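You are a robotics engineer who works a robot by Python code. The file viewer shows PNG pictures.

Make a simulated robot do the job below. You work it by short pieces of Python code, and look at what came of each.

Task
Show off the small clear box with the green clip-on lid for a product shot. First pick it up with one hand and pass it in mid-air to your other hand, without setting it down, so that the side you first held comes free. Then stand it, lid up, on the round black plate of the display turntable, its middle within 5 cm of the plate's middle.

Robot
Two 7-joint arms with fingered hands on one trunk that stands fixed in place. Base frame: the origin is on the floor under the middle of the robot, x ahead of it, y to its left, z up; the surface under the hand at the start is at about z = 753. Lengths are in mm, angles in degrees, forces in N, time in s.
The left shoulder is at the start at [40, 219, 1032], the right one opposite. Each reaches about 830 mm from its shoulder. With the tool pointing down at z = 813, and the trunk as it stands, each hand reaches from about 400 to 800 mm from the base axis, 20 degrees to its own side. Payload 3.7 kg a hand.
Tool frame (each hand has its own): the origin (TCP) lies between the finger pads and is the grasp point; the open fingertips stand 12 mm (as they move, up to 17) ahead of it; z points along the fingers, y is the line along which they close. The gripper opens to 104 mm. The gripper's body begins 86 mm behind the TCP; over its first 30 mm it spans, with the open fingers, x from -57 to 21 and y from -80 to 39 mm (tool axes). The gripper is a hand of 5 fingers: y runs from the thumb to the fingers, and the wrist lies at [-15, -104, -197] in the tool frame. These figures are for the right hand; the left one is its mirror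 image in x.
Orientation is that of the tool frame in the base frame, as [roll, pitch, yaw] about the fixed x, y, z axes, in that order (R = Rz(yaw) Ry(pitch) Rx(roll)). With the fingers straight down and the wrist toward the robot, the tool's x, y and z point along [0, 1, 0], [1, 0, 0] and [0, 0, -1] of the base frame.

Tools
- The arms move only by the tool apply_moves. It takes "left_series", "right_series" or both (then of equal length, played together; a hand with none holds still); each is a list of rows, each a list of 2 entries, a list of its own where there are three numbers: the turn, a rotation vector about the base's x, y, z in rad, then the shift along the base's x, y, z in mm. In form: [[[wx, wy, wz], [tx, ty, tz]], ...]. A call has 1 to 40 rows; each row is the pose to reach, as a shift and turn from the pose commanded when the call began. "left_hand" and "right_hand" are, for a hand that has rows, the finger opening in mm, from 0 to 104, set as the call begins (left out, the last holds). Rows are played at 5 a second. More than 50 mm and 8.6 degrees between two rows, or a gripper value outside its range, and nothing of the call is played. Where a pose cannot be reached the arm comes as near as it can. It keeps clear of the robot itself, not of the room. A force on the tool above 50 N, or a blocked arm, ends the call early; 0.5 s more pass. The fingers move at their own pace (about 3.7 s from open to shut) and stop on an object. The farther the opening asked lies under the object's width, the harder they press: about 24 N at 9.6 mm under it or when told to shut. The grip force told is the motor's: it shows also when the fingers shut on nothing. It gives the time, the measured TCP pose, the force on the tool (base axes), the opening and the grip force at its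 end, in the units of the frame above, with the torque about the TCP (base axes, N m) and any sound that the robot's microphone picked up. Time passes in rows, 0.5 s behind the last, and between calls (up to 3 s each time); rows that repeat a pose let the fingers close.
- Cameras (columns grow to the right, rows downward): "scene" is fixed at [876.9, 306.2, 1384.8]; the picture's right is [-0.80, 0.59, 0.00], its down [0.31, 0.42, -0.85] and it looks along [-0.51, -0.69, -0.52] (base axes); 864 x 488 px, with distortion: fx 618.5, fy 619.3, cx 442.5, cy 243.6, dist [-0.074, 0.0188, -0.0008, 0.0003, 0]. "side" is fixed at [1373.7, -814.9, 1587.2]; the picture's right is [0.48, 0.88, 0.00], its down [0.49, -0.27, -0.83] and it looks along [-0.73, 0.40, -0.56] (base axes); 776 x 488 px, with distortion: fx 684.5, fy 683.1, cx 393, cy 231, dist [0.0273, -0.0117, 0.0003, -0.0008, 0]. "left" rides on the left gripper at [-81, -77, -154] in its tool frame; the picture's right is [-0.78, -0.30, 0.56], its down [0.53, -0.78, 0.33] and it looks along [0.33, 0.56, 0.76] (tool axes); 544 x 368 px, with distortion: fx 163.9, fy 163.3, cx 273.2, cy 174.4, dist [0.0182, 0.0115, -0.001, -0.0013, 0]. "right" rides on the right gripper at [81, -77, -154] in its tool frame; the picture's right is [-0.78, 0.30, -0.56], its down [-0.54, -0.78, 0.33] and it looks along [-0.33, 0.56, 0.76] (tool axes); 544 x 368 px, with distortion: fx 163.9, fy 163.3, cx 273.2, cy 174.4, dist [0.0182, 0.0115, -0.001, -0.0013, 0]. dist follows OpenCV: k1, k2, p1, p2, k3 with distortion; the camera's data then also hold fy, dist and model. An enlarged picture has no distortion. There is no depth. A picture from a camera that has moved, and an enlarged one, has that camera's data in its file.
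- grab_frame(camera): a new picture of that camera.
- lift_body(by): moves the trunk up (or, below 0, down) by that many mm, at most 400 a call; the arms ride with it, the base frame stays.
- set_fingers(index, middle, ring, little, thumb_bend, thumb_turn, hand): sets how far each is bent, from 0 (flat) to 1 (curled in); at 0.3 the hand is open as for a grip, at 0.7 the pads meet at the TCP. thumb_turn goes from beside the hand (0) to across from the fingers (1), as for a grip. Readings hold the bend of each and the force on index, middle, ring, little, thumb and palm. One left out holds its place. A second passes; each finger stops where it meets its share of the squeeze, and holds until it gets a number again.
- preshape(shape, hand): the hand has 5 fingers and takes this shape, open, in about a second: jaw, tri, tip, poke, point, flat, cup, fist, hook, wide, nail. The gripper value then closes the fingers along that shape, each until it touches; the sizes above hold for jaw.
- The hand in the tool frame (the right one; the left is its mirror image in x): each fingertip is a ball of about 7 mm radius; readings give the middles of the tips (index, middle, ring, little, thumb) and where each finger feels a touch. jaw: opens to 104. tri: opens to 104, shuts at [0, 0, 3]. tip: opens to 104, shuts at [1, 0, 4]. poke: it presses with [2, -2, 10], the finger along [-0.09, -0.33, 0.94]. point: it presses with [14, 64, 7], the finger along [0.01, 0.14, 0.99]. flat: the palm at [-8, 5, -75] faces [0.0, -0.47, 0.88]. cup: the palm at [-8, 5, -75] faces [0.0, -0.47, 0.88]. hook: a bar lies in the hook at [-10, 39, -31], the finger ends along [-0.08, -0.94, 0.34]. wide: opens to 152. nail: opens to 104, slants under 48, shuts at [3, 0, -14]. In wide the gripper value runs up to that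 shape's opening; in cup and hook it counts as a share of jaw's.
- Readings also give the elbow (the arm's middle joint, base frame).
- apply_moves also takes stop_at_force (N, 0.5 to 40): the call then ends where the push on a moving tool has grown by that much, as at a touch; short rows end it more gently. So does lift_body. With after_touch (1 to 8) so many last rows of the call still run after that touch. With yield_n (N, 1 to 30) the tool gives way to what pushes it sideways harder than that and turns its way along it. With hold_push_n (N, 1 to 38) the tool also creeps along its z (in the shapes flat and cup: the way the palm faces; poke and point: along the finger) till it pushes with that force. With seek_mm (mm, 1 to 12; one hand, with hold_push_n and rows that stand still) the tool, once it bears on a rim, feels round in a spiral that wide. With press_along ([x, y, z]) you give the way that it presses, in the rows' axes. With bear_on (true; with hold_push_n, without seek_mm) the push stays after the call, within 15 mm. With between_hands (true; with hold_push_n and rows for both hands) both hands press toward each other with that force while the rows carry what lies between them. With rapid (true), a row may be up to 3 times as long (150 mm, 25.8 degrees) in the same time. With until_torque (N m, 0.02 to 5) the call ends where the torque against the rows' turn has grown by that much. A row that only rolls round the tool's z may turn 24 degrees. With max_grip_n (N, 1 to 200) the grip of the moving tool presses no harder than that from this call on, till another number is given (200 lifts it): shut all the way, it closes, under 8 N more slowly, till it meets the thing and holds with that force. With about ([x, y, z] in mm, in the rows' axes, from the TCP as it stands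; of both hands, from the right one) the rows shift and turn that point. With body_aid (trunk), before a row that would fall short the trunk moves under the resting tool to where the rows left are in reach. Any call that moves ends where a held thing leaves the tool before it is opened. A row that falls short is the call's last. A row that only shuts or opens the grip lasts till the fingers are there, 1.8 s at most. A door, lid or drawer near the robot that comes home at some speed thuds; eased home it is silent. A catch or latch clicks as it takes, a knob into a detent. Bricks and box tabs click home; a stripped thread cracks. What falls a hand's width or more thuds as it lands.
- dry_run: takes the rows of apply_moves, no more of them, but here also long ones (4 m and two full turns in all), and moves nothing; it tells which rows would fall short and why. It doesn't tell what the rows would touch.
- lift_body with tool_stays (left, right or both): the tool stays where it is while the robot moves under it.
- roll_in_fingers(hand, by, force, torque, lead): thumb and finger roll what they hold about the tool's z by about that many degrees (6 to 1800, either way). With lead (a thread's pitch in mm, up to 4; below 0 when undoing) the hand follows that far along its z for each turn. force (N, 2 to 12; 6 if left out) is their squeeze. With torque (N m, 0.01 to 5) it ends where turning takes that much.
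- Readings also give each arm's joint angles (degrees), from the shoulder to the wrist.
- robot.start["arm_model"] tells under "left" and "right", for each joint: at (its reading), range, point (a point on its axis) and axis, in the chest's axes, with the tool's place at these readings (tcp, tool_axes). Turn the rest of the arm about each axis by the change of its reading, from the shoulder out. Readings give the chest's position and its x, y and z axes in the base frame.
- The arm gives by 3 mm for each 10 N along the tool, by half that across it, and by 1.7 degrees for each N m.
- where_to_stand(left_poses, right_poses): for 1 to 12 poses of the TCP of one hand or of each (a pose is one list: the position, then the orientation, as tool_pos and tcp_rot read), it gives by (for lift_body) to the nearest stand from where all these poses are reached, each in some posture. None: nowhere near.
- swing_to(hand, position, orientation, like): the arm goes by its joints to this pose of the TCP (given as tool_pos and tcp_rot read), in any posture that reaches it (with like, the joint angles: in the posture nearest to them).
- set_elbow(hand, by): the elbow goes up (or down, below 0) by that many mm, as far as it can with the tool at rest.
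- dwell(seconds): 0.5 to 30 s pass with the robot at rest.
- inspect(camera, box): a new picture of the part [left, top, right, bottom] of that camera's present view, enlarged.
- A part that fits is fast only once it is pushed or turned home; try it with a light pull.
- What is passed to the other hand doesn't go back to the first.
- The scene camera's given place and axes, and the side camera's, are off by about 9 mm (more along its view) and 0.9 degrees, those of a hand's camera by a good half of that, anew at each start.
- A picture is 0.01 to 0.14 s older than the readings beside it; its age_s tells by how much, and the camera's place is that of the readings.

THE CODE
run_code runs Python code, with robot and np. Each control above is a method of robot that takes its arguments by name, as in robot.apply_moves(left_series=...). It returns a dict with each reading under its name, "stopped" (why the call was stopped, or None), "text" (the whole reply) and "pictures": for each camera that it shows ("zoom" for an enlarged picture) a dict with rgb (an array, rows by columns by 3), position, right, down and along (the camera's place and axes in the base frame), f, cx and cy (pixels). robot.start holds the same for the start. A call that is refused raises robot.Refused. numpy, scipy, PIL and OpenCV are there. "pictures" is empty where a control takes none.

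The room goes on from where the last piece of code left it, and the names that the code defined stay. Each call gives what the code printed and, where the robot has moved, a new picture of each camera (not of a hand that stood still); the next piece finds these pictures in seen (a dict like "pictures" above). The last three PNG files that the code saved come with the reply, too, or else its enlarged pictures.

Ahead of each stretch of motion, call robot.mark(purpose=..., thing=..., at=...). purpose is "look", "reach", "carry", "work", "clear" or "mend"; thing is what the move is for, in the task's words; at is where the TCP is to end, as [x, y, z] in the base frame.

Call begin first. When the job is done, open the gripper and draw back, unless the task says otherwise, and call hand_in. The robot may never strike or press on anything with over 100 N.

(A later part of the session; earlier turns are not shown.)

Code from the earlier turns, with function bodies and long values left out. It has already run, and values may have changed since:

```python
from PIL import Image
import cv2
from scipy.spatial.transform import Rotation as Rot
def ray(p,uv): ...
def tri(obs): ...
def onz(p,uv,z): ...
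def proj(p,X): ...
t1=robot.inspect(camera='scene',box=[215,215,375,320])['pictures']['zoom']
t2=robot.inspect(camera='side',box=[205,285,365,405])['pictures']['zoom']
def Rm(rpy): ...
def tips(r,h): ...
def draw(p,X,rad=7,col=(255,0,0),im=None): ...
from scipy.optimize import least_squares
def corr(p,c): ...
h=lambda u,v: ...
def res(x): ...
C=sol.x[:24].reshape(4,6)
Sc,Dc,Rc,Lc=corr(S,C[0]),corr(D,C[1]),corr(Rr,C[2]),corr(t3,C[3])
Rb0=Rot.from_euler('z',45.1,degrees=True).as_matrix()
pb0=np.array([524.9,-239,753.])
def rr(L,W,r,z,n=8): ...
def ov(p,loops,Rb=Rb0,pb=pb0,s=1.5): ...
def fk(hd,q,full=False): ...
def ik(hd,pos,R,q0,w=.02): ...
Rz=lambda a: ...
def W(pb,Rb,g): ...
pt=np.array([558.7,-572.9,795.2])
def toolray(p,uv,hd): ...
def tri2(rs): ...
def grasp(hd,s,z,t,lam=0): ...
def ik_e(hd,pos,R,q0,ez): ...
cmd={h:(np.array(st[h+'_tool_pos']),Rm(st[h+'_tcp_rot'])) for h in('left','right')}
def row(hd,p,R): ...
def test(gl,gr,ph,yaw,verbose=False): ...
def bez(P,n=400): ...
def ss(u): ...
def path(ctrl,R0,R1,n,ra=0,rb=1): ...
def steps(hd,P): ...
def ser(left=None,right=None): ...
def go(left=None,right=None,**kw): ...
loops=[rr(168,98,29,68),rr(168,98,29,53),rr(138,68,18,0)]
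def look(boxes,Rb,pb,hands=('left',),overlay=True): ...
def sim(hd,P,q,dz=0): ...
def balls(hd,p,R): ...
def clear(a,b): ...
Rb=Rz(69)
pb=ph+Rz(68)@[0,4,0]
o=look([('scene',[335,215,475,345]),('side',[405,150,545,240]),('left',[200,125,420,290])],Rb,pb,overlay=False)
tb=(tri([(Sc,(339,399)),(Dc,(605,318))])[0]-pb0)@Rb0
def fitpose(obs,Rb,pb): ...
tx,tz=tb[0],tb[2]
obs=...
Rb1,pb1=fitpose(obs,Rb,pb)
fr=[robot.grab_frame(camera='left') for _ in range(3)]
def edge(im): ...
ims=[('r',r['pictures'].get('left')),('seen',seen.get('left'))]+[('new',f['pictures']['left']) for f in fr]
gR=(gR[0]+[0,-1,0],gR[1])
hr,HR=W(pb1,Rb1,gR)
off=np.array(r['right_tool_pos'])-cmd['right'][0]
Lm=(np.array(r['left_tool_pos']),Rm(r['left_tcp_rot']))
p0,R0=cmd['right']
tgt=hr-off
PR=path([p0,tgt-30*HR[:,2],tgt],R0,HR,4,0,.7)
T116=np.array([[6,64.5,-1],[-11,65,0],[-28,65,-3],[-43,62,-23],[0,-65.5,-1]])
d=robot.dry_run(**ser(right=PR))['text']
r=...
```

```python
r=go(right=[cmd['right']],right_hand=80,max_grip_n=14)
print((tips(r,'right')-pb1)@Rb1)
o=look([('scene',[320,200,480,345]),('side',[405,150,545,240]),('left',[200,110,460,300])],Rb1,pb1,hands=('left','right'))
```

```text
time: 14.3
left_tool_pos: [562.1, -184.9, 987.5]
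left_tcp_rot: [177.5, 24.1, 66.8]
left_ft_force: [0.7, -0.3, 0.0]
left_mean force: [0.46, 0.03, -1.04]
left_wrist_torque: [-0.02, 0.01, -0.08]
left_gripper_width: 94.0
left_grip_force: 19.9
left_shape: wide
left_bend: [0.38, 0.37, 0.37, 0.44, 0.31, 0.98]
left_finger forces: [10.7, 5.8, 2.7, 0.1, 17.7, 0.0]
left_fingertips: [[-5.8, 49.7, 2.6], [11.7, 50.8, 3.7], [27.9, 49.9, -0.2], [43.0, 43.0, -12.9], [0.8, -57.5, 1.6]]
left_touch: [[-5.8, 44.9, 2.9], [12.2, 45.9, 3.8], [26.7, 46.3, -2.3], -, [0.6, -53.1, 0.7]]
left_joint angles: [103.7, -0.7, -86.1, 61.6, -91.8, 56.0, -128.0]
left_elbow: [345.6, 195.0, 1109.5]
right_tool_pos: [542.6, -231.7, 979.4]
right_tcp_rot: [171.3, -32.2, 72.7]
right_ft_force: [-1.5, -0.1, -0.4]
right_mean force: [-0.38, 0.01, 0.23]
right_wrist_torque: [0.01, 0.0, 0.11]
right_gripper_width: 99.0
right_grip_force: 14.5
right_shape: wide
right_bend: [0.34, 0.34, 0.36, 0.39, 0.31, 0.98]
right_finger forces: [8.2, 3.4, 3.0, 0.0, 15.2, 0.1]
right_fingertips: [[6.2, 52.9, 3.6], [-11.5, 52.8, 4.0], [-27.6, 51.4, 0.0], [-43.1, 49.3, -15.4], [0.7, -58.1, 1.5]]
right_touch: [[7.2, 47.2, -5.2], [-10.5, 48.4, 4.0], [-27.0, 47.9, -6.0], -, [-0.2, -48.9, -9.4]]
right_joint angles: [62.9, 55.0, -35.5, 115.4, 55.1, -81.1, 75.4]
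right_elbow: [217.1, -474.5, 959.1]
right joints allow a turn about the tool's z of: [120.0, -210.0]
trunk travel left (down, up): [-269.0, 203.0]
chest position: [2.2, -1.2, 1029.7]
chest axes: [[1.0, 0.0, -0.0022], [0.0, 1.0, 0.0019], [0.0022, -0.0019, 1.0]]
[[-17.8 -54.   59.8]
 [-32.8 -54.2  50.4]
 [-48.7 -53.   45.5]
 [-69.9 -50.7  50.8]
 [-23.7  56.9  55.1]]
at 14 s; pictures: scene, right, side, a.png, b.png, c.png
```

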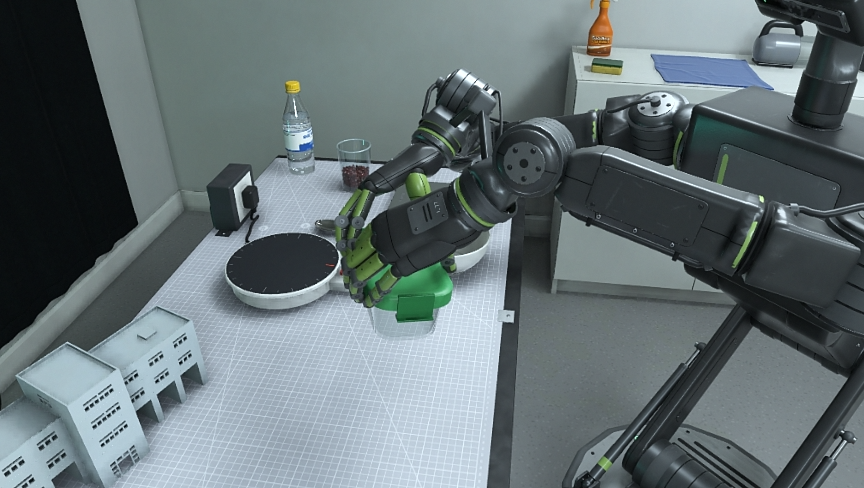

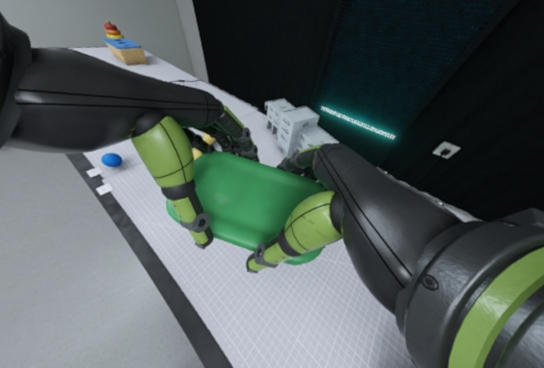

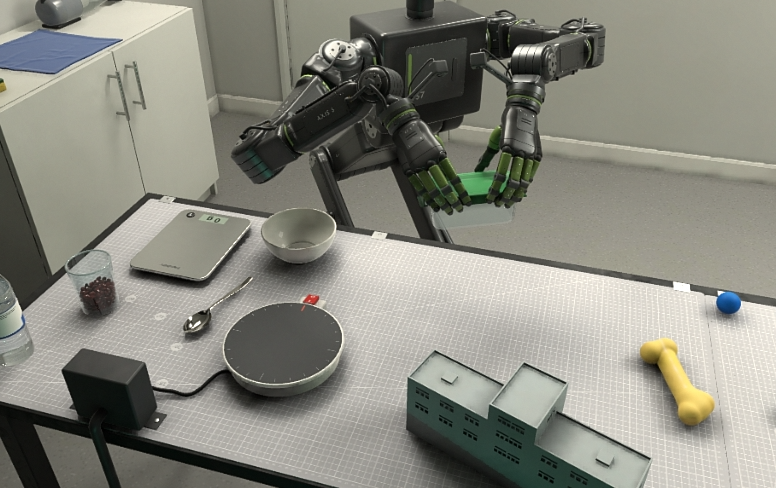

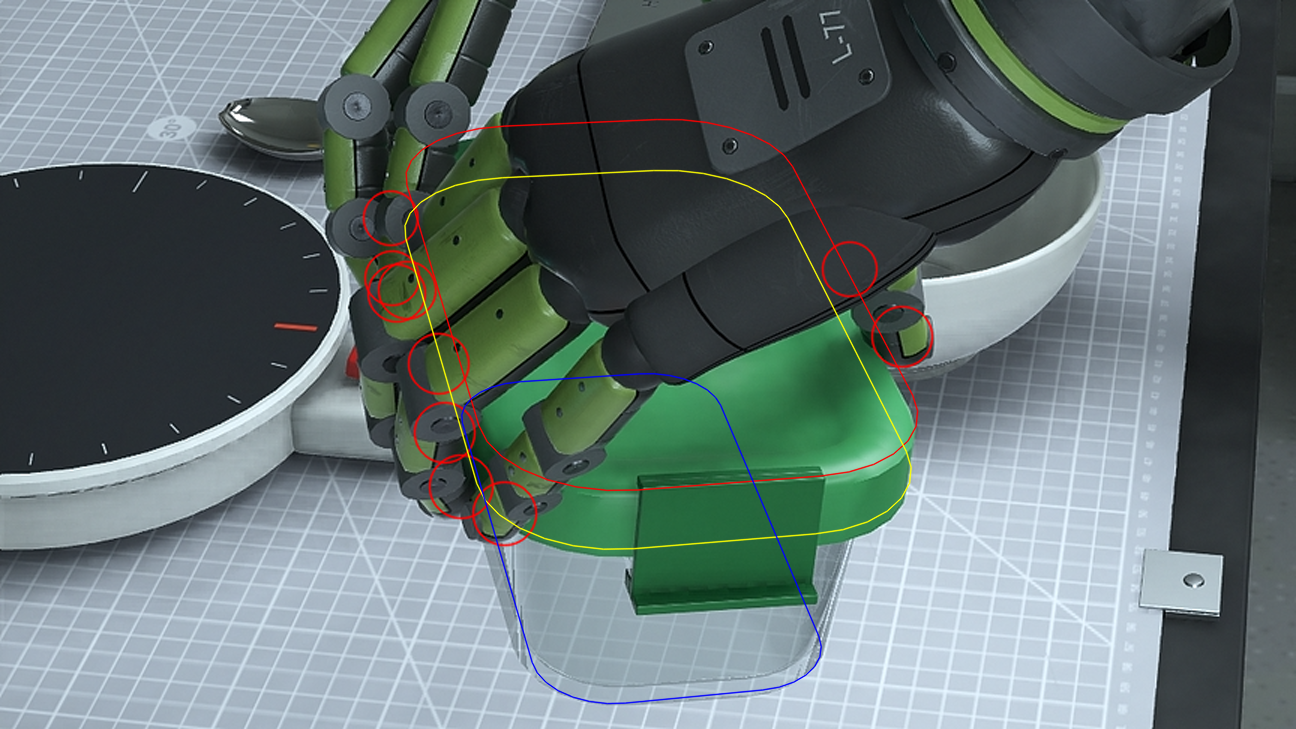

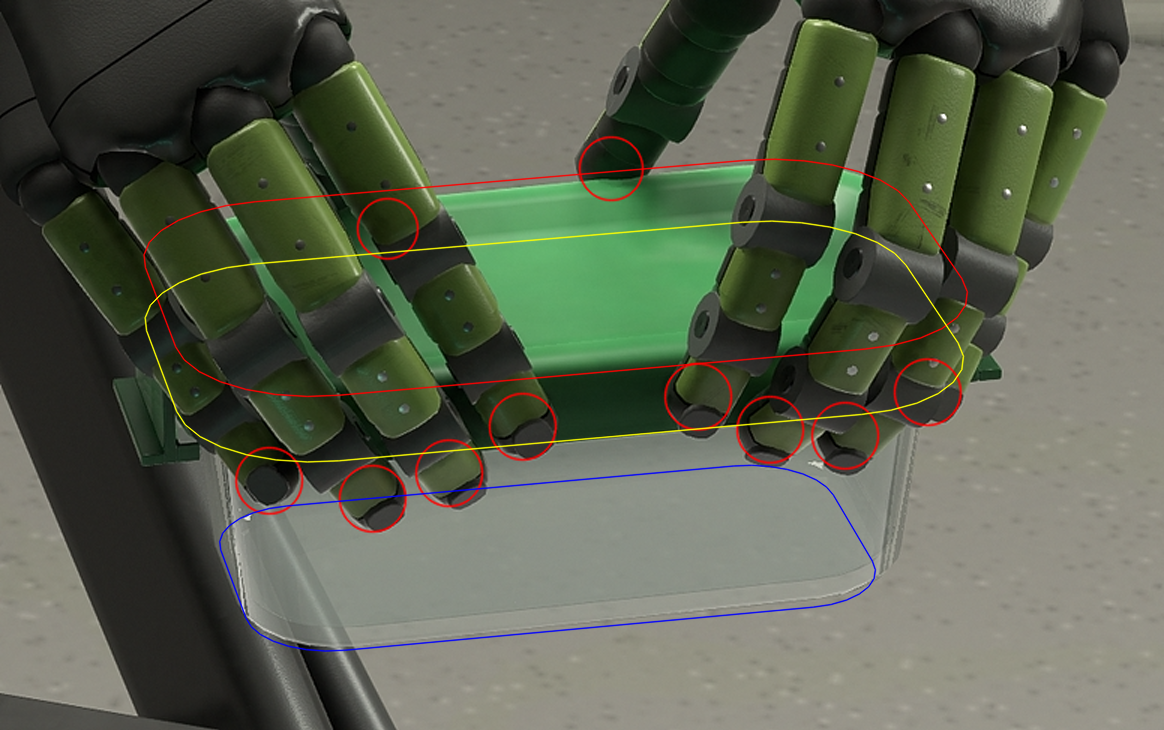

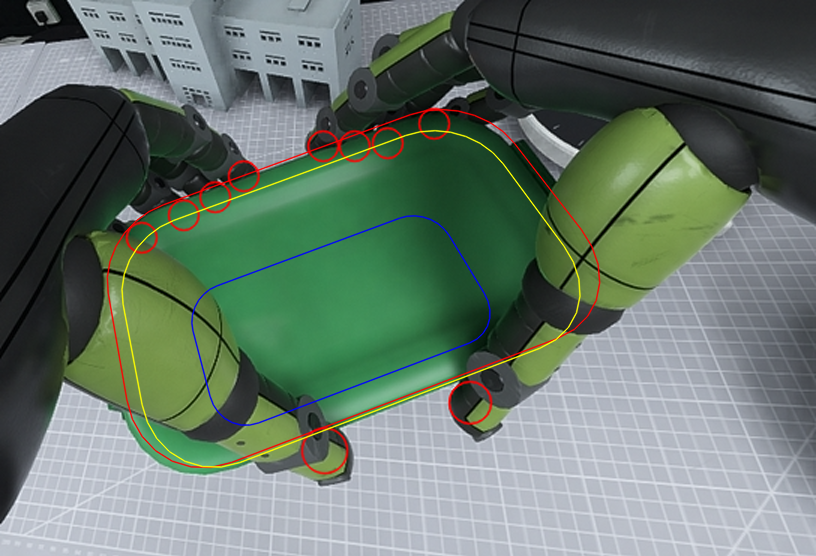

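```python
p0,R0=cmd['left'];restL=np.array([560,-50,1065.])
PL=path([p0,p0-75*R0[:,2],restL],R0,R0,9)
d=robot.dry_run(**ser(left=PL))['text'];print(d)
Rmeas=(np.array(r['right_tool_pos']),Rm(r['right_tcp_rot']));print([round(clear(a,Rmeas)) for a in PL])
robot.mark(purpose='clear',thing='small clear box with the green clip-on lid',at=[float(v) for v in restL])
r=go(left=[cmd['left']],left_hand=122)
if max(r['left_finger forces'])<0.6 and r['right_finger forces'][4]>5 and d.startswith('every row'):
    r=go(left=PL)
o=look([('scene',[320,200,480,345]),('side',[405,150,545,240]),('right',[140,130,350,290])],Rb1,pb1,hands=('right',),overlay=False)
```

```text
every row is in reach
left fingertips at the last pose, as now bent (base frame): [[601.0, -75.0, 1068.0], [609.0, -60.0, 1060.0], [614.0, -45.0, 1056.0], [614.0, -25.0, 1062.0], [504.0, -29.0, 1062.0]]
[24, 35, 54, 78, 103, 127, 148, 162, 167]
time: 15.6
left_tool_pos: [561.8, -184.9, 987.9]
left_tcp_rot: [177.7, 24.0, 67.1]
left_ft_force: [0.6, -0.9, -0.4]
left_mean force: [0.34, -0.3, -0.41]
left_wrist_torque: [0.01, 0.0, -0.05]
left_gripper_width: 123.0
left_grip_force: 0.0
left_shape: wide
left_bend: [0.25, 0.25, 0.24, 0.19, 0.0, 1.0]
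left_finger forces: [0.0, 0.0, 0.0, 0.1, 0.0, 0.1]
left_fingertips: [[-5.4, 67.6, -2.8], [10.6, 68.0, -0.4], [28.6, 68.3, -4.7], [43.4, 65.4, -25.6], [0.9, -68.1, -3.9]]
left_joint angles: [103.7, -0.7, -86.1, 61.6, -91.8, 56.1, -127.9]
left_elbow: [345.6, 195.0, 1109.5]
right_tool_pos: [542.4, -232.5, 978.3]
right_tcp_rot: [171.3, -32.2, 72.7]
right_ft_force: [0.9, 0.3, 0.3]
right_mean force: [-0.06, 0.24, -0.13]
right_wrist_torque: [-0.02, 0.0, -0.03]
right_gripper_width: 98.8
right_grip_force: 13.8
right_shape: wide
right_bend: [0.35, 0.35, 0.37, 0.39, 0.34, 0.98]
right_finger forces: [8.3, 3.7, 2.4, 0.1, 14.6, 0.0]
right_fingertips: [[6.2, 52.9, 3.6], [-11.5, 52.8, 4.0], [-27.6, 51.4, 0.0], [-43.1, 49.3, -15.4], [0.7, -58.1, 1.5]]
right_touch: [[6.3, 47.9, -4.4], [-11.0, 48.0, 2.7], [-27.7, 47.1, -7.1], -, [-0.2, -49.1, -10.0]]
right_joint angles: [62.8, 55.0, -35.5, 115.3, 55.1, -81.0, 75.3]
right_elbow: [217.1, -474.5, 959.1]
left joints allow a turn about the tool's z of: [30.0, -50.0]
trunk travel left (down, up): [-269.0, 203.0]
chest position: [2.2, -1.2, 1029.7]
chest axes: [[1.0, 0.0, -0.0022], [0.0, 1.0, 0.0019], [0.0022, -0.0019, 1.0]]
time: 18.1
left_tool_pos: [556.7, -49.0, 1067.2]
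left_tcp_rot: [177.8, 24.0, 66.9]
left_ft_force: [-0.6, 0.1, -0.3]
left_wrist_torque: [-0.01, 0.0, -0.05]
left_gripper_width: 122.8
left_grip_force: 0.1
left_shape: wide
left_bend: [0.25, 0.25, 0.24, 0.19, 0.02, 0.98]
left_finger forces: [0.1, 0.0, 0.1, 0.0, 0.0, 0.0]
left_fingertips: [[-5.4, 67.6, -2.8], [10.6, 68.0, -0.4], [28.6, 68.3, -4.7], [43.4, 65.4, -25.6], [0.3, -69.1, -2.6]]
left_joint angles: [108.6, 18.9, -79.3, 73.6, -84.2, 66.0, -135.4]
left_elbow: [327.4, 301.3, 1131.3]
right_tool_pos: [542.4, -232.5, 979.7]
right_tcp_rot: [171.3, -32.2, 72.7]
right_ft_force: [-0.7, -0.4, -0.5]
right_wrist_torque: [0.03, 0.01, 0.04]
right_gripper_width: 82.2
right_grip_force: 2.4
right_shape: wide
right_bend: [0.42, 0.4, 0.39, 0.39, 0.37, 0.99]
right_finger forces: [0.1, 0.0, 0.0, 0.1, 0.1, 0.0]
right_fingertips: [[6.0, 43.1, 4.0], [-10.8, 45.6, 4.1], [-28.4, 48.0, -0.5], [-43.1, 49.3, -15.4], [-0.5, -41.1, 4.5]]
right_joint angles: [62.7, 55.2, -35.4, 115.2, 55.2, -80.8, 75.2]
right_elbow: [217.1, -472.5, 957.9]
left joints allow a turn about the tool's z of: [20.0, -80.0]
trunk travel left (down, up): [-268.0, 204.0]
chest position: [1.4, -1.2, 1029.6]
chest axes: [[1.0, 0.0, -0.002], [0.0, 1.0, 0.0012], [0.002, -0.0012, 1.0]]
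heard: thud
stopped in row 9 (right hand): the held thing left the tool; the commanded pose is now the measured one
at 19 s; pictures: scene, right, left, side, a.png, b.png, c.png
```

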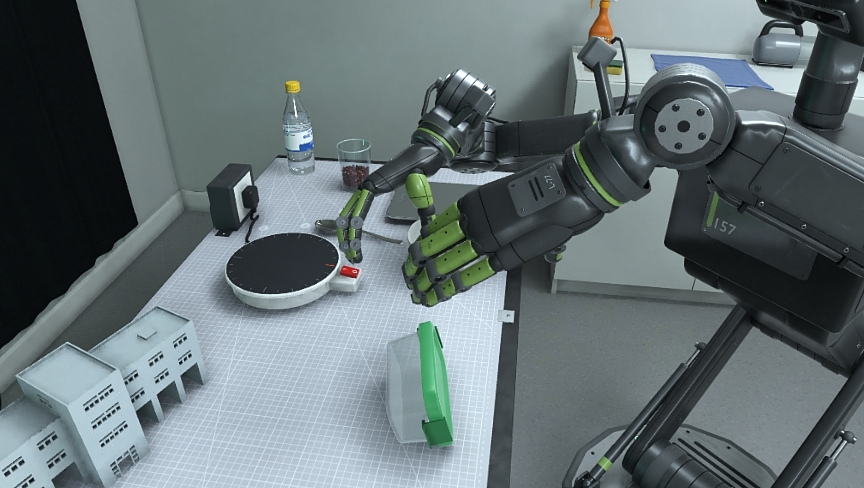

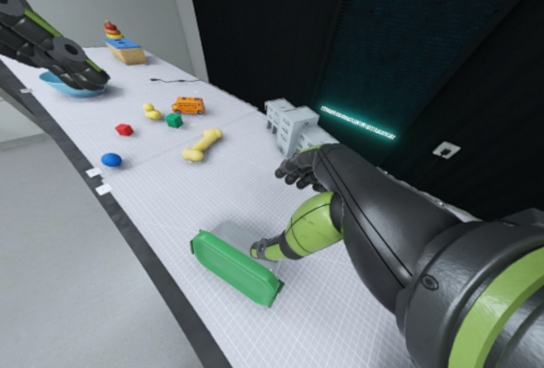

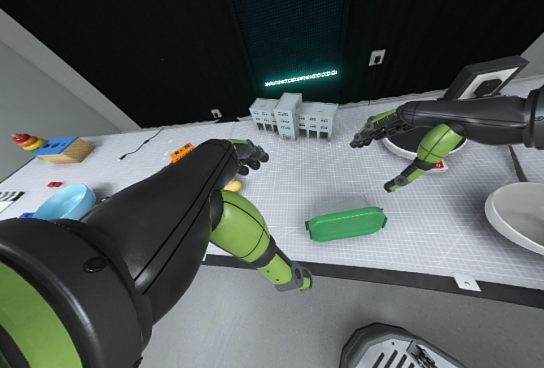

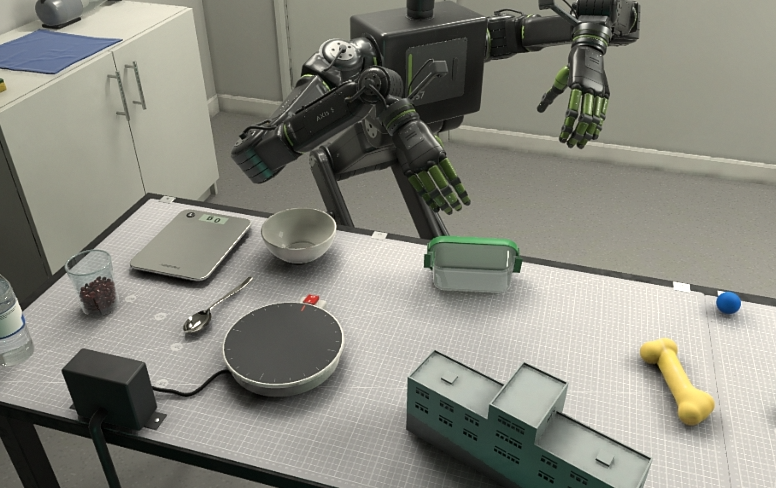

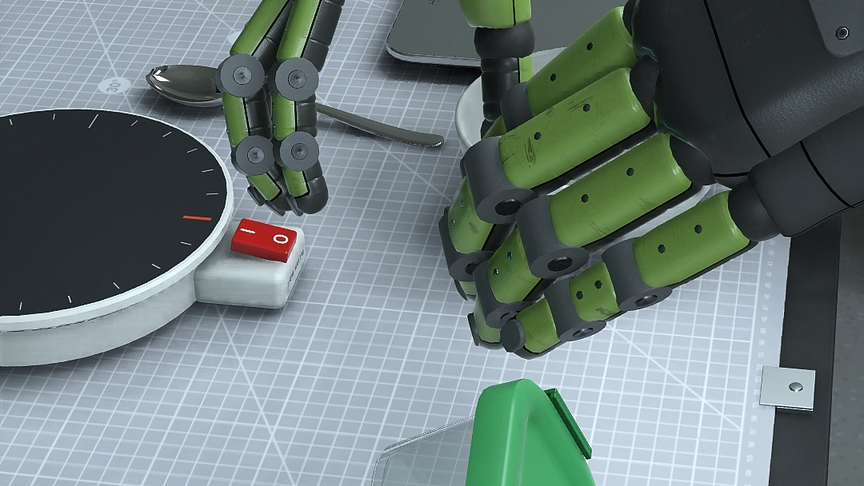

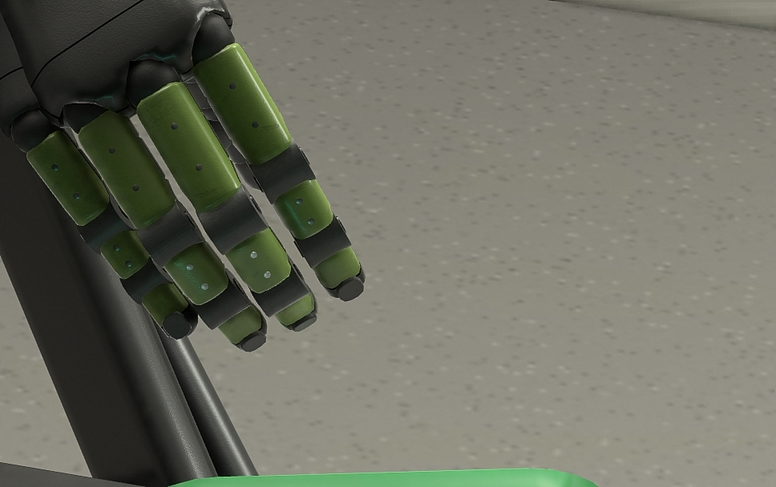

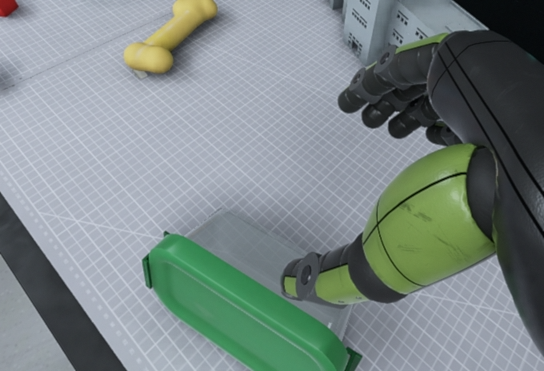

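```python
for hh in('left','right'): print(hh,cmd[hh][0],r[hh+'_tool_pos'])
o=look([('scene',[360,310,490,455]),('side',[410,222,535,302]),('left',[290,185,405,260])],Rb1,pb1,overlay=False)
o.update(look([('right',[175,210,300,315])],Rb1,pb1,overlay=False))
Image.fromarray(o['scene']['rgb']).save('a.png');Image.fromarray(o['side']['rgb']).save('b.png')
Image.fromarray(np.vstack([cv2.resize(o[k]['rgb'],None,fx=2,fy=2,interpolation=cv2.INTER_CUBIC) for k in('left','right')])).save('c.png')
```

```text
left [ 556.7  -49.  1067.2] [556.7, -49.0, 1067.2]
right [ 542.7 -233.1  977.6] [542.4, -232.5, 979.7]
at 19 s; pictures: a.png, b.png, c.png
```

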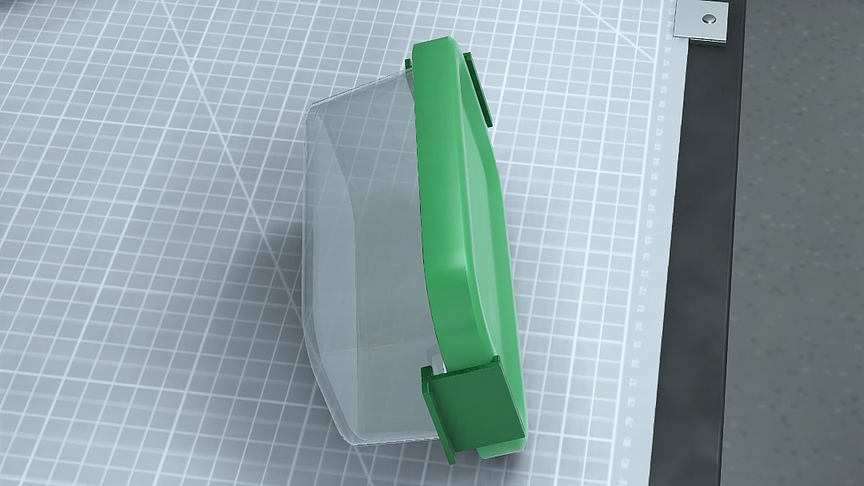

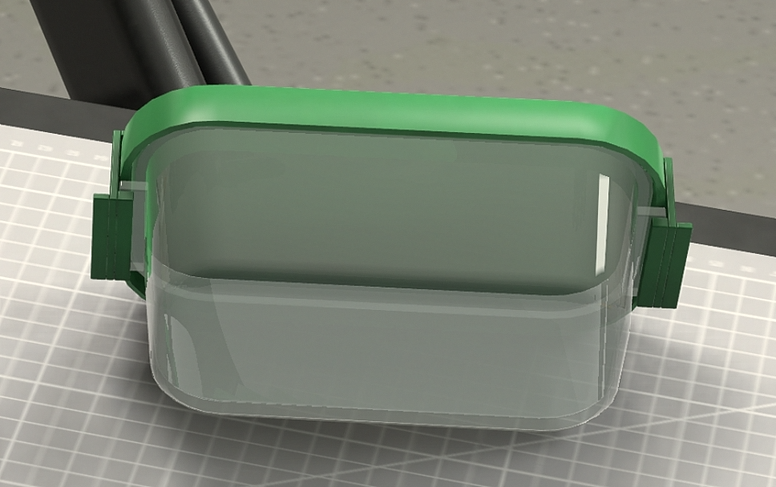

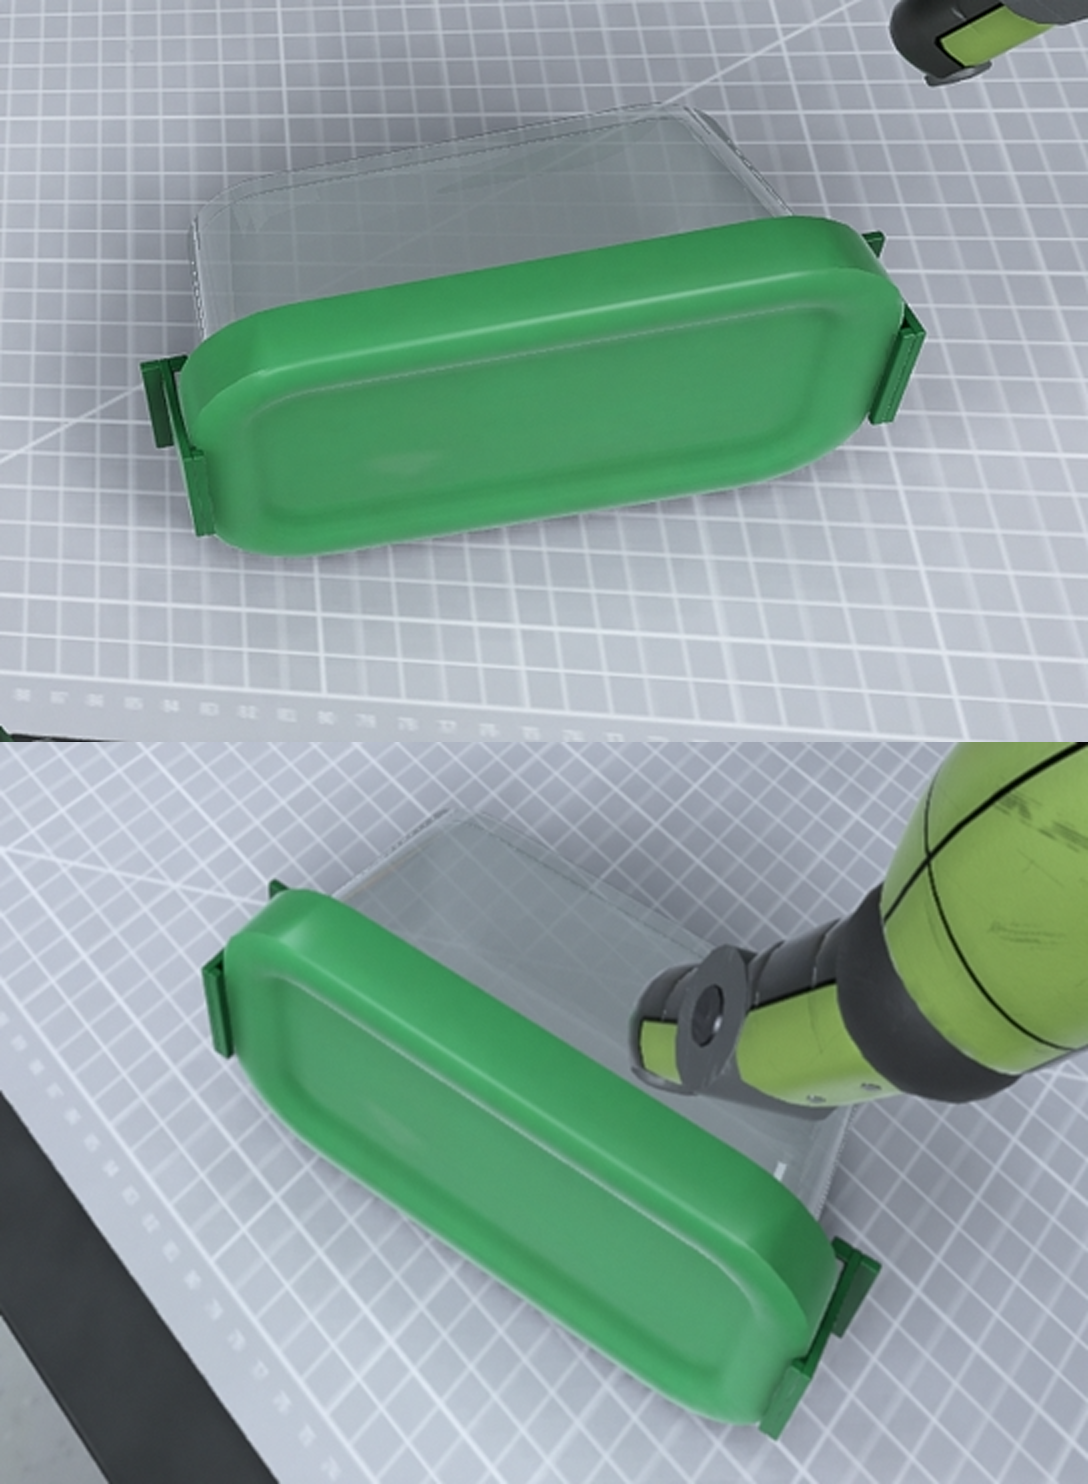

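```python
e=look([('scene',[290,200,430,300]),('side',[170,265,340,350])],Rb1,pb1,overlay=False)
e2=look([('left',[340,90,480,200])],Rb1,pb1,overlay=False)
Image.fromarray(e['scene']['rgb']).save('a.png');Image.fromarray(e['side']['rgb']).save('b.png')
Image.fromarray(cv2.resize(e2['left']['rgb'],None,fx=2,fy=2,interpolation=cv2.INTER_CUBIC)).save('c.png')
```

```text
at 19 s; pictures: a.png, b.png, c.png
```

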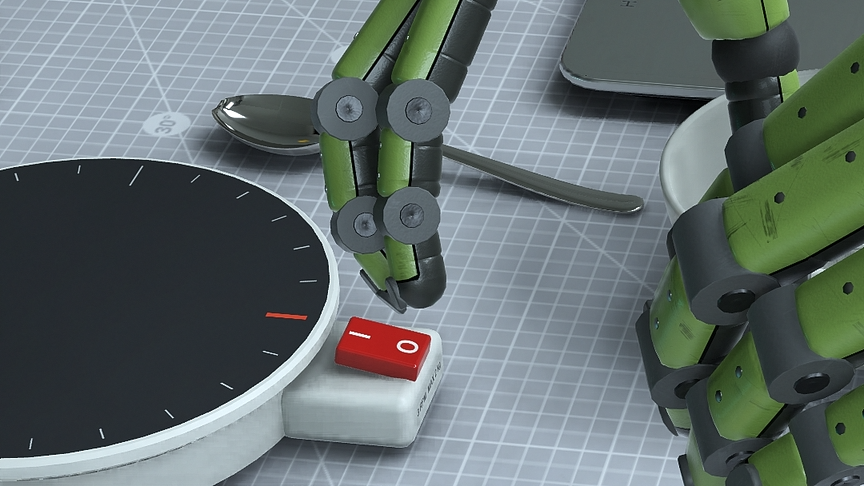

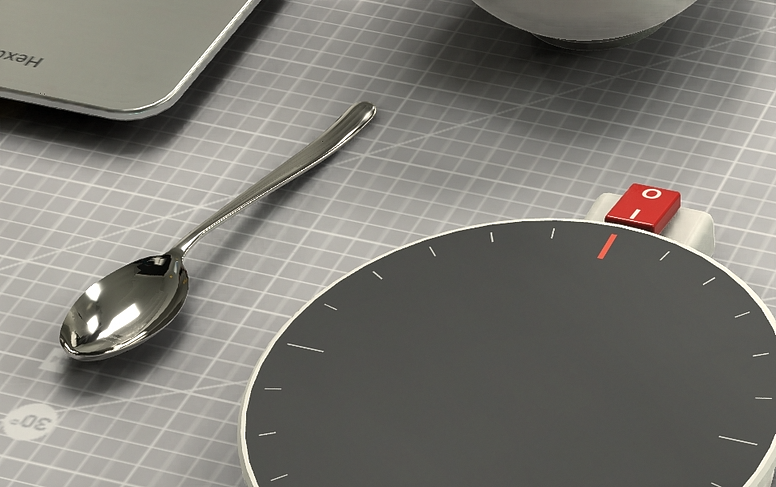

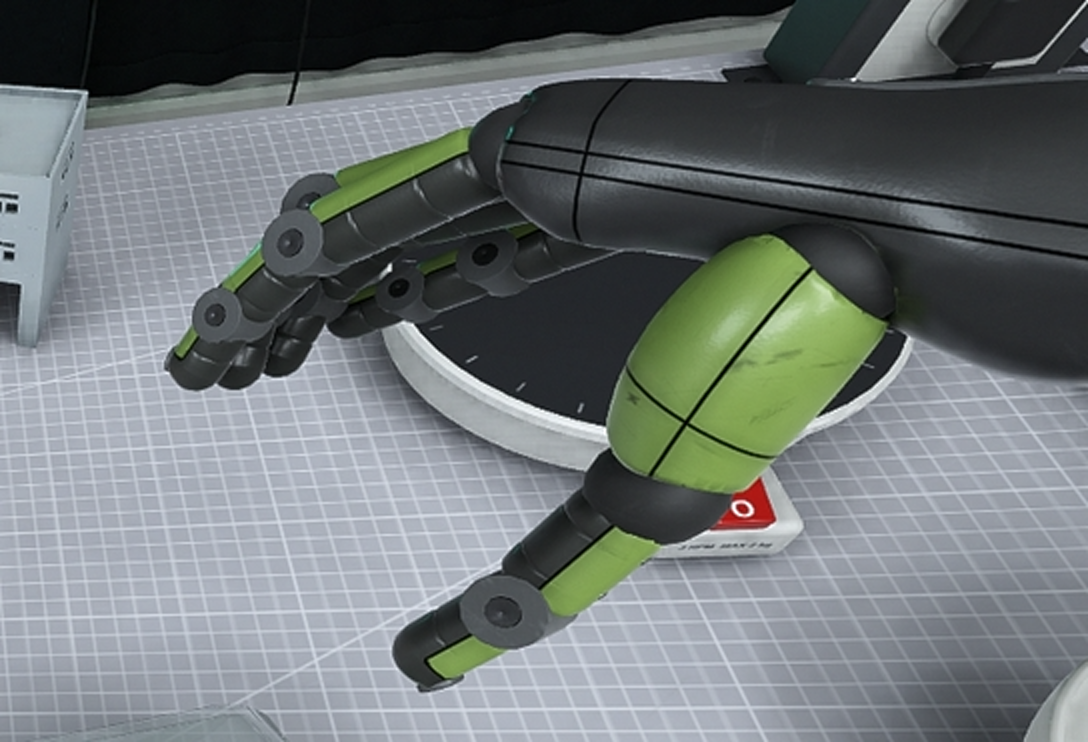

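```python
obs=[(o['scene'],(499,356),(87.2,-19.8,71.5)),(o['scene'],(527,436),(87.2,19.8,71.5)),(o['scene'],(450,465),(tx,19.8,tz)),
(o['side'],(94,197),(-tx,-19.8,tz)),(o['side'],(91,279),(-tx,19.8,tz)),(o['side'],(692,227),(tx,-19.8,tz)),(o['side'],(678,308),(tx,19.8,tz)),(o['side'],(114,130),(-87.2,-19.8,71.5)),(o['side'],(673,157),(87.2,-19.8,71.5)),
(o['left'],h(181,457),(87.2,-19.8,71.5)),(o['left'],h(197,536),(87.2,19.8,71.5)),(o['left'],h(927,332),(-87.2,-19.8,71.5)),(o['left'],h(892,421),(-87.2,19.8,71.5)),
(o['right'],h(202,968-742),(87.2,-19.8,71.5)),(o['right'],h(776,1439-742),(-87.2,19.8,71.5))]
Rb2,pb2=fitpose(obs,Rot.from_euler('xyz',[-75,0,60],degrees=True).as_matrix(),np.array([570,-200,786.]))
print(pb2,Rot.from_matrix(Rb2).as_euler('xyz',degrees=True),'lowest',[(l@Rb2.T+pb2)[:,2].min() for l in loops])
print('spoon end',tri([(e['scene'],(643,205)),(e['side'],(369,103))]),'tip',tri([(e['scene'],(212,110)),(e['side'],(68,352))]))
print('switch',tri([(e['scene'],(432,334)),(e['side'],(634,183))]),tri([(e['scene'],(418,368)),(e['side'],(681,191))]))
print('scale corner',tri([(e['scene'],(566,80)),(e['side'],(145,112))]))
t1c,t2c=corr(t1,C[0]),corr(t2,C[1])
for p,uvs in((t1c,[(107,255),(643,200),(300,374),(440,80)]),(t2c,[(137,255),(625,215),(340,406),(410,69)])):
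    print([np.linalg.norm(onz(p,uv,794.5)[:2]-pt[:2]).round(1) for uv in uvs])
RR=Rm(r['right_tcp_rot']);pr=np.array(r['right_tool_pos'])
def onx(p,uv,x):
    o_,d=ray(p,uv);o_=RR.T@(o_-pr);d=RR.T@d;return o_+d*(x-o_[0])/d[0]
print('view dir',RR.T@ray(e2['left'],h(500,600))[1])
for n_,uv,x in(('th tip',(428,652),0),('th ip',(497,603),3),('th mcp',(650,490),9),('th base',(810,280),10),('ix tip',(196,364),6),('ix dip',(228,320),9),('ix pip',(305,250),12),('ix mcp',(512,150),13)):
    print(n_,onx(e2['left'],h(*uv),x))
lo=[rr(168,98,29,68),rr(168,98,29,53),rr(138,68,18,0),rr(140,70,15,67)]
Image.fromarray(ov(o['scene'],lo,Rb2,pb2)).save('a.png');Image.fromarray(ov(o['side'],lo,Rb2,pb2)).save('b.png');Image.fromarray(np.vstack([ov(o[k],lo,Rb2,pb2) for k in('left','right')])).save('c.png')
```

```text
res [ 1.4  2.5  0.4 -0.5  0.9 -0.4 -0.3  0.5 -0.3 -0.2  0.1  0.3 -0.7 -0.1
  0.  -0.3 -1.1 -0.4  1.8 -0.4  1.1 -1.3  0.1  0.8  0.4  0.4 -0.6 -2.3
 -1.8 -2.1]
[ 571.9 -203.3  789.2] [-76.    0.2  56.9] lowest [np.float64(757.9392530551714), np.float64(754.3062815341452), np.float64(756.0354548334424)]
spoon end (array([ 321.8, -550.8,  757.9]), [0.06462900990330035, 0.06462900990315447]) tip (array([ 431.4, -706. ,  769.5]), [1.5110306065147086, 1.5110306065145651])
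switch (array([ 456.7, -484.5,  785.4]), [0.3448437457388327, 0.34484374573865434]) (array([ 470.6, -470. ,  785.1]), [0.21947407516513534, 0.219474075164971])
scale corner (array([ 300.5, -639.1,  770. ]), [1.2037454461412085, 1.2037454461414552])
[np.float64(98.6), np.float64(98.9), np.float64(101.6), np.float64(99.7)]
[np.float64(97.9), np.float64(99.5), np.float64(99.1), np.float64(98.9)]
view dir [-0.9  0.2  0.4]
th tip [  0.  -45.5   4.8]
th ip [  3.  -44.5 -15.5]
th mcp [  9.  -42.1 -53.5]
th base [ 10.  -26.  -93.2]
ix tip [ 6.  48.3  5.1]
ix dip [  9.   49.4 -10.2]
ix pip [ 12.   46.7 -36.2]
ix mcp [ 13.   29.  -78.4]
at 19 s; pictures: a.png, b.png, c.png
```

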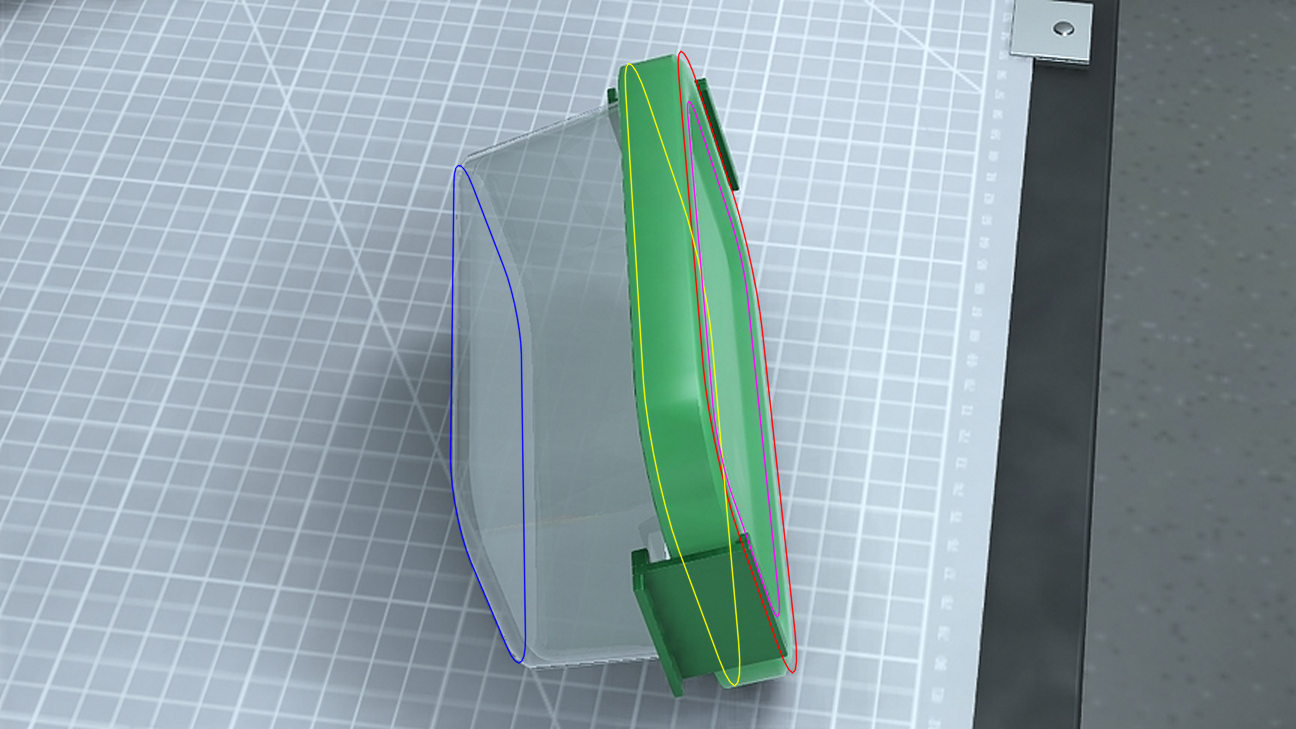

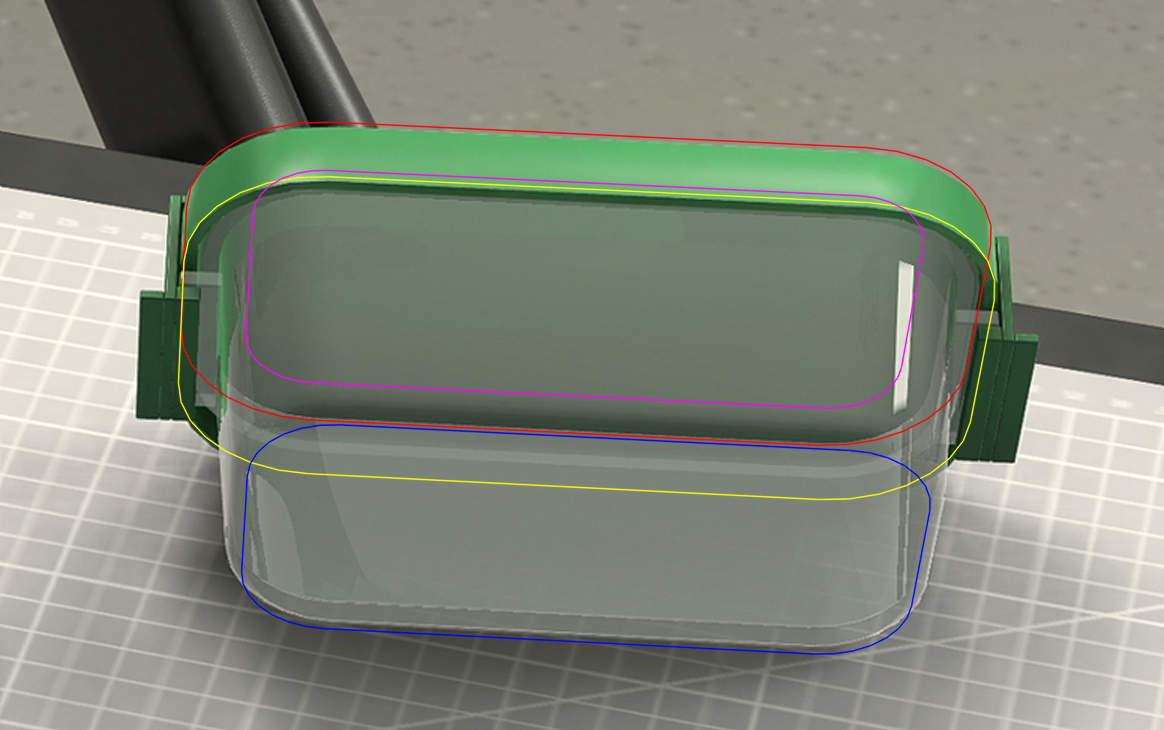

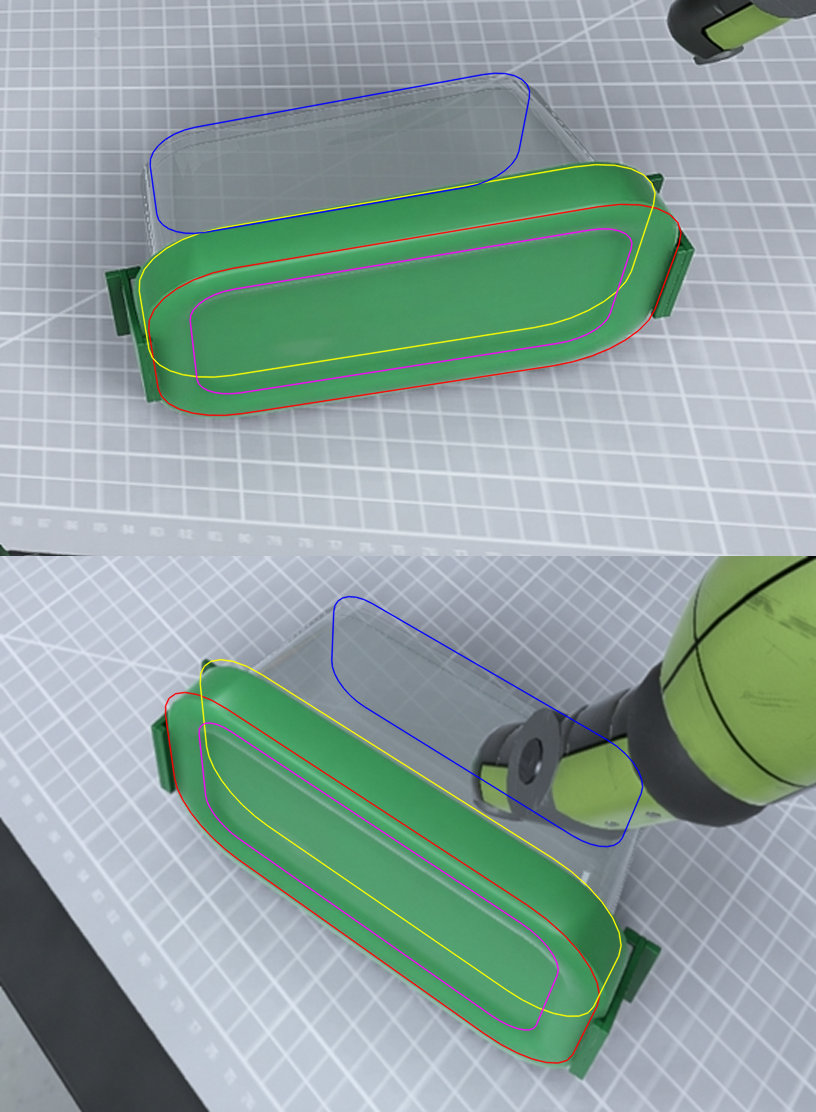

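```python
print('lid spot',(tri([(Sc,(452,249)),(Dc,(466,194)),(Rc,(236,133)),(Lc,(229,172))])[0]-pb0)@Rb0)
def hgrasp(x,y,ang,lam,z=34):
    # ang: direction of tool z in the box's xy plane; thumb on the lid
    a=np.radians(ang);zz=np.array([np.cos(a),np.sin(a),0]);yy=np.array([0,0,-1.])
    return np.array([x,y,z],float),np.stack([np.cross(yy,zz),yy,zz],1)@Rot.from_euler('x',-lam,degrees=True).as_matrix()
gL2=hgrasp(18,-12,90+20,6);gR2=hgrasp(-50,-5,0,6)
T68=np.array([[6,40,4.5],[-11,40,4.5],[-28,41,0.5],[-43,41,-13],[0,-40,4.5]])
print(gL2[0]+(T68*[-1,1,1])@gL2[1].T,'\n',gR2[0]+T68@gR2[1].T)
qL=np.array(r['left_joint angles']);qR=np.array(r['right_joint angles'])
print('left pick',ik('left',*W(pb2,Rb2,gL2),qL))
def family(hd,p,R,q0,ezs):
    for ez in ezs:
        q,e_=ik_e(hd,p,R,q0,ez);J=fk(hd,q,1)[2];print('  ',q,round(e_,1),'elbow',J[3],'wrist',J[5])
E=lambda a,b,c:Rot.from_euler('xyz',[a,b,c],degrees=True).as_matrix()
for ph,Rh in(((610,-210,890),E(-76,0,57)),((610,-210,890),E(-76,15,57))):
    print('handover',ph);family('right',*W(np.array(ph,float),Rh,gR2),qR,(850,900,950,1000,1050))
for yw in(0,10,-90):
    pe=pt+Rz(yw)@[-60,0,-1];print('place',yw,W(pe,Rz(yw),gR2)[0]);family('right',*W(pe,Rz(yw),gR2),np.array([20,50,0,90,0,-40,-60.]),(780,830,880,930,980,1030))
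```

```text
lid spot [30.9 12.2 64.8]
[[ 12.3 -13.8  -6.3]
 [ 28.2  -8.   -6.3]
 [ 45.6  -6.   -6.8]
 [ 64.3 -13.5  -5.4]
 [ 15.   -3.9  73.3]] 
 [[-49.7 -11.   -6.3]
 [-49.7   6.   -6.3]
 [-53.8  23.   -6.8]
 [-67.2  38.   -5.4]
 [-41.3  -5.   73.3]]
left pick (array([  86.7,   -5.3,  -90.1,   51.3,  -90.3,   54.4, -147.4]), np.float64(0.011302503096074012))
handover (610, -210, 890)
   [ 14.6  53.8 -18.3 118.8  18.8 -32.  138.9] 0.0 elbow [ 107.6 -471.1  850. ] wrist [ 350.9 -322.2  918.7]
   [ 23.8  63.6 -33.6 118.8   5.5 -29.5 161.3] 0.0 elbow [ 116.8 -498.1  900. ] wrist [ 350.9 -322.1  918.7]
   [ 42.6  70.8 -57.9 118.8  -8.2 -29.8 183.5] 0.0 elbow [ 130.  -512.8  950. ] wrist [ 350.9 -322.1  918.7]
   [ 71.5  73.3 -91.7 118.8 -19.1 -32.2 202. ] 0.1 elbow [ 145.3 -516.9  995.8] wrist [ 350.9 -322.1  918.9]
   [ 74.2  73.3 -94.4 119.  -18.4 -32.4 202. ] 1.5 elbow [ 146.4 -516.9  999.8] wrist [ 350.9 -321.8  920.9]
handover (610, -210, 890)
   [ 24.   50.3 -16.3 121.1  32.3 -54.6 118.6] 0.0 elbow [ 142.3 -459.2  850. ] wrist [ 359.4 -309.2  978.6]
   [ 31.6  60.5 -29.8 121.1  29.9 -48.4 131.6] 0.0 elbow [ 141.9 -490.   900. ] wrist [ 359.4 -309.2  978.6]
   [ 46.5  68.3 -49.9 121.1  25.9 -43.4 144.9] 0.0 elbow [ 145.1 -507.8  950. ] wrist [ 359.3 -309.2  978.6]
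   [ 72.6  72.4 -80.8 121.1  20.  -39.3 159.3] 0.0 elbow [ 151.3 -515.1 1000. ] wrist [ 359.3 -309.2  978.6]
   [ 103.    70.9 -116.   121.1   12.2  -36.4  175.5] 0.0 elbow [ 160.3 -512.7 1050. ] wrist [ 359.3 -309.2  978.6]
place 0 [ 448.7 -577.9  828.2]
   [ 186.5  145.9 -133.1  101.5 -130.    89.7  -28.7] 0.0 elbow [  83.  -408.7  780. ] wrist [ 263.5 -562.8  952.6]
   [ 168.7  132.  -138.8  101.5 -116.2   72.3  -17.3] 0.0 elbow [  16.  -463.5  830. ] wrist [ 263.5 -562.8  952.6]
   [ 155.3  122.6 -139.2  101.5 -108.5   59.9  -11.8] 0.0 elbow [ -12.2 -493.2  880. ] wrist [ 263.5 -562.9  952.6]
   [ 140.3  114.7 -135.5  101.5 -102.1   49.    -8.1] 0.0 elbow [ -24.8 -512.8  930. ] wrist [ 263.5 -562.9  952.6]
   [ 119.6  108.2 -125.   101.5  -95.9   38.4   -5.7] 0.0 elbow [ -26.3 -525.2  980. ] wrist [ 263.5 -562.9  952.6]
   [  87.   104.1 -102.5  101.5  -88.7   27.9   -4.9] 0.0 elbow [ -17.9 -531.2 1030. ] wrist [ 263.5 -562.9  952.6]
place 10 [ 451.2 -596.9  828.2]
   [ 200.   147.5 -126.2   89.5 -134.1  101.6  -49.6] 0.1 elbow [ 140.4 -402.9  792.2] wrist [ 266.1 -614.1  952.5]
   [ 177.2  131.7 -137.1   89.4 -109.7   80.2  -36.4] 0.0 elbow [  45.5 -464.7  830. ] wrist [ 266.2 -614.2  952.7]
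   [ 161.9  121.4 -139.8   89.4  -96.8   65.9  -32.8] 0.0 elbow [   7.5 -496.3  880. ] wrist [ 266.2 -614.3  952.6]
   [ 146.2  113.1 -137.7   89.4  -85.9   54.1  -32.5] 0.0 elbow [  -9.3 -515.9  930. ] wrist [ 266.2 -614.3  952.6]
   [ 124.2  106.2 -127.8   89.4  -74.1   43.5  -35. ] 0.0 elbow [ -12.9 -527.8  980. ] wrist [ 266.2 -614.3  952.6]
   [  86.4  101.8 -101.9   89.4  -58.7   33.7  -41.8] 0.0 elbow [  -5.1 -533.3 1030. ] wrist [ 266.2 -614.2  952.7]
place -90 [ 553.7 -462.9  828.2]
   [  50.1    4.9    4.1   65.2  -48.2 -102.5 -113.2] 1.0 elbow [ 296.  -247.3  844.2] wrist [ 567.2 -277.4  952.2]
   [  50.4    4.9    4.    64.8  -48.1 -102.6 -113. ] 0.2 elbow [ 296.8 -247.4  845.4] wrist [ 568.4 -277.7  952.6]
   [  55.6   24.7  -32.2   64.6   -7.8 -113.1  -92.5] 0.0 elbow [ 291.7 -341.7  880. ] wrist [ 568.8 -277.7  952.7]
   [  66.1   33.7  -59.    64.6   18.9 -111.7  -77.6] 0.0 elbow [ 294.8 -380.6  930. ] wrist [ 568.8 -277.7  952.7]
   [  78.4   37.1  -83.9   64.6   39.5 -106.2  -67.1] 0.0 elbow [ 300.8 -394.2  980. ] wrist [ 568.8 -277.7  952.7]
   [  91.1   35.9 -108.7   64.6   57.8  -97.8  -59.6] 0.0 elbow [ 308.7 -389.7 1030. ] wrist [ 568.8 -277.7  952.7]
at 19 s; pictures: none, as the robot has not moved
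```

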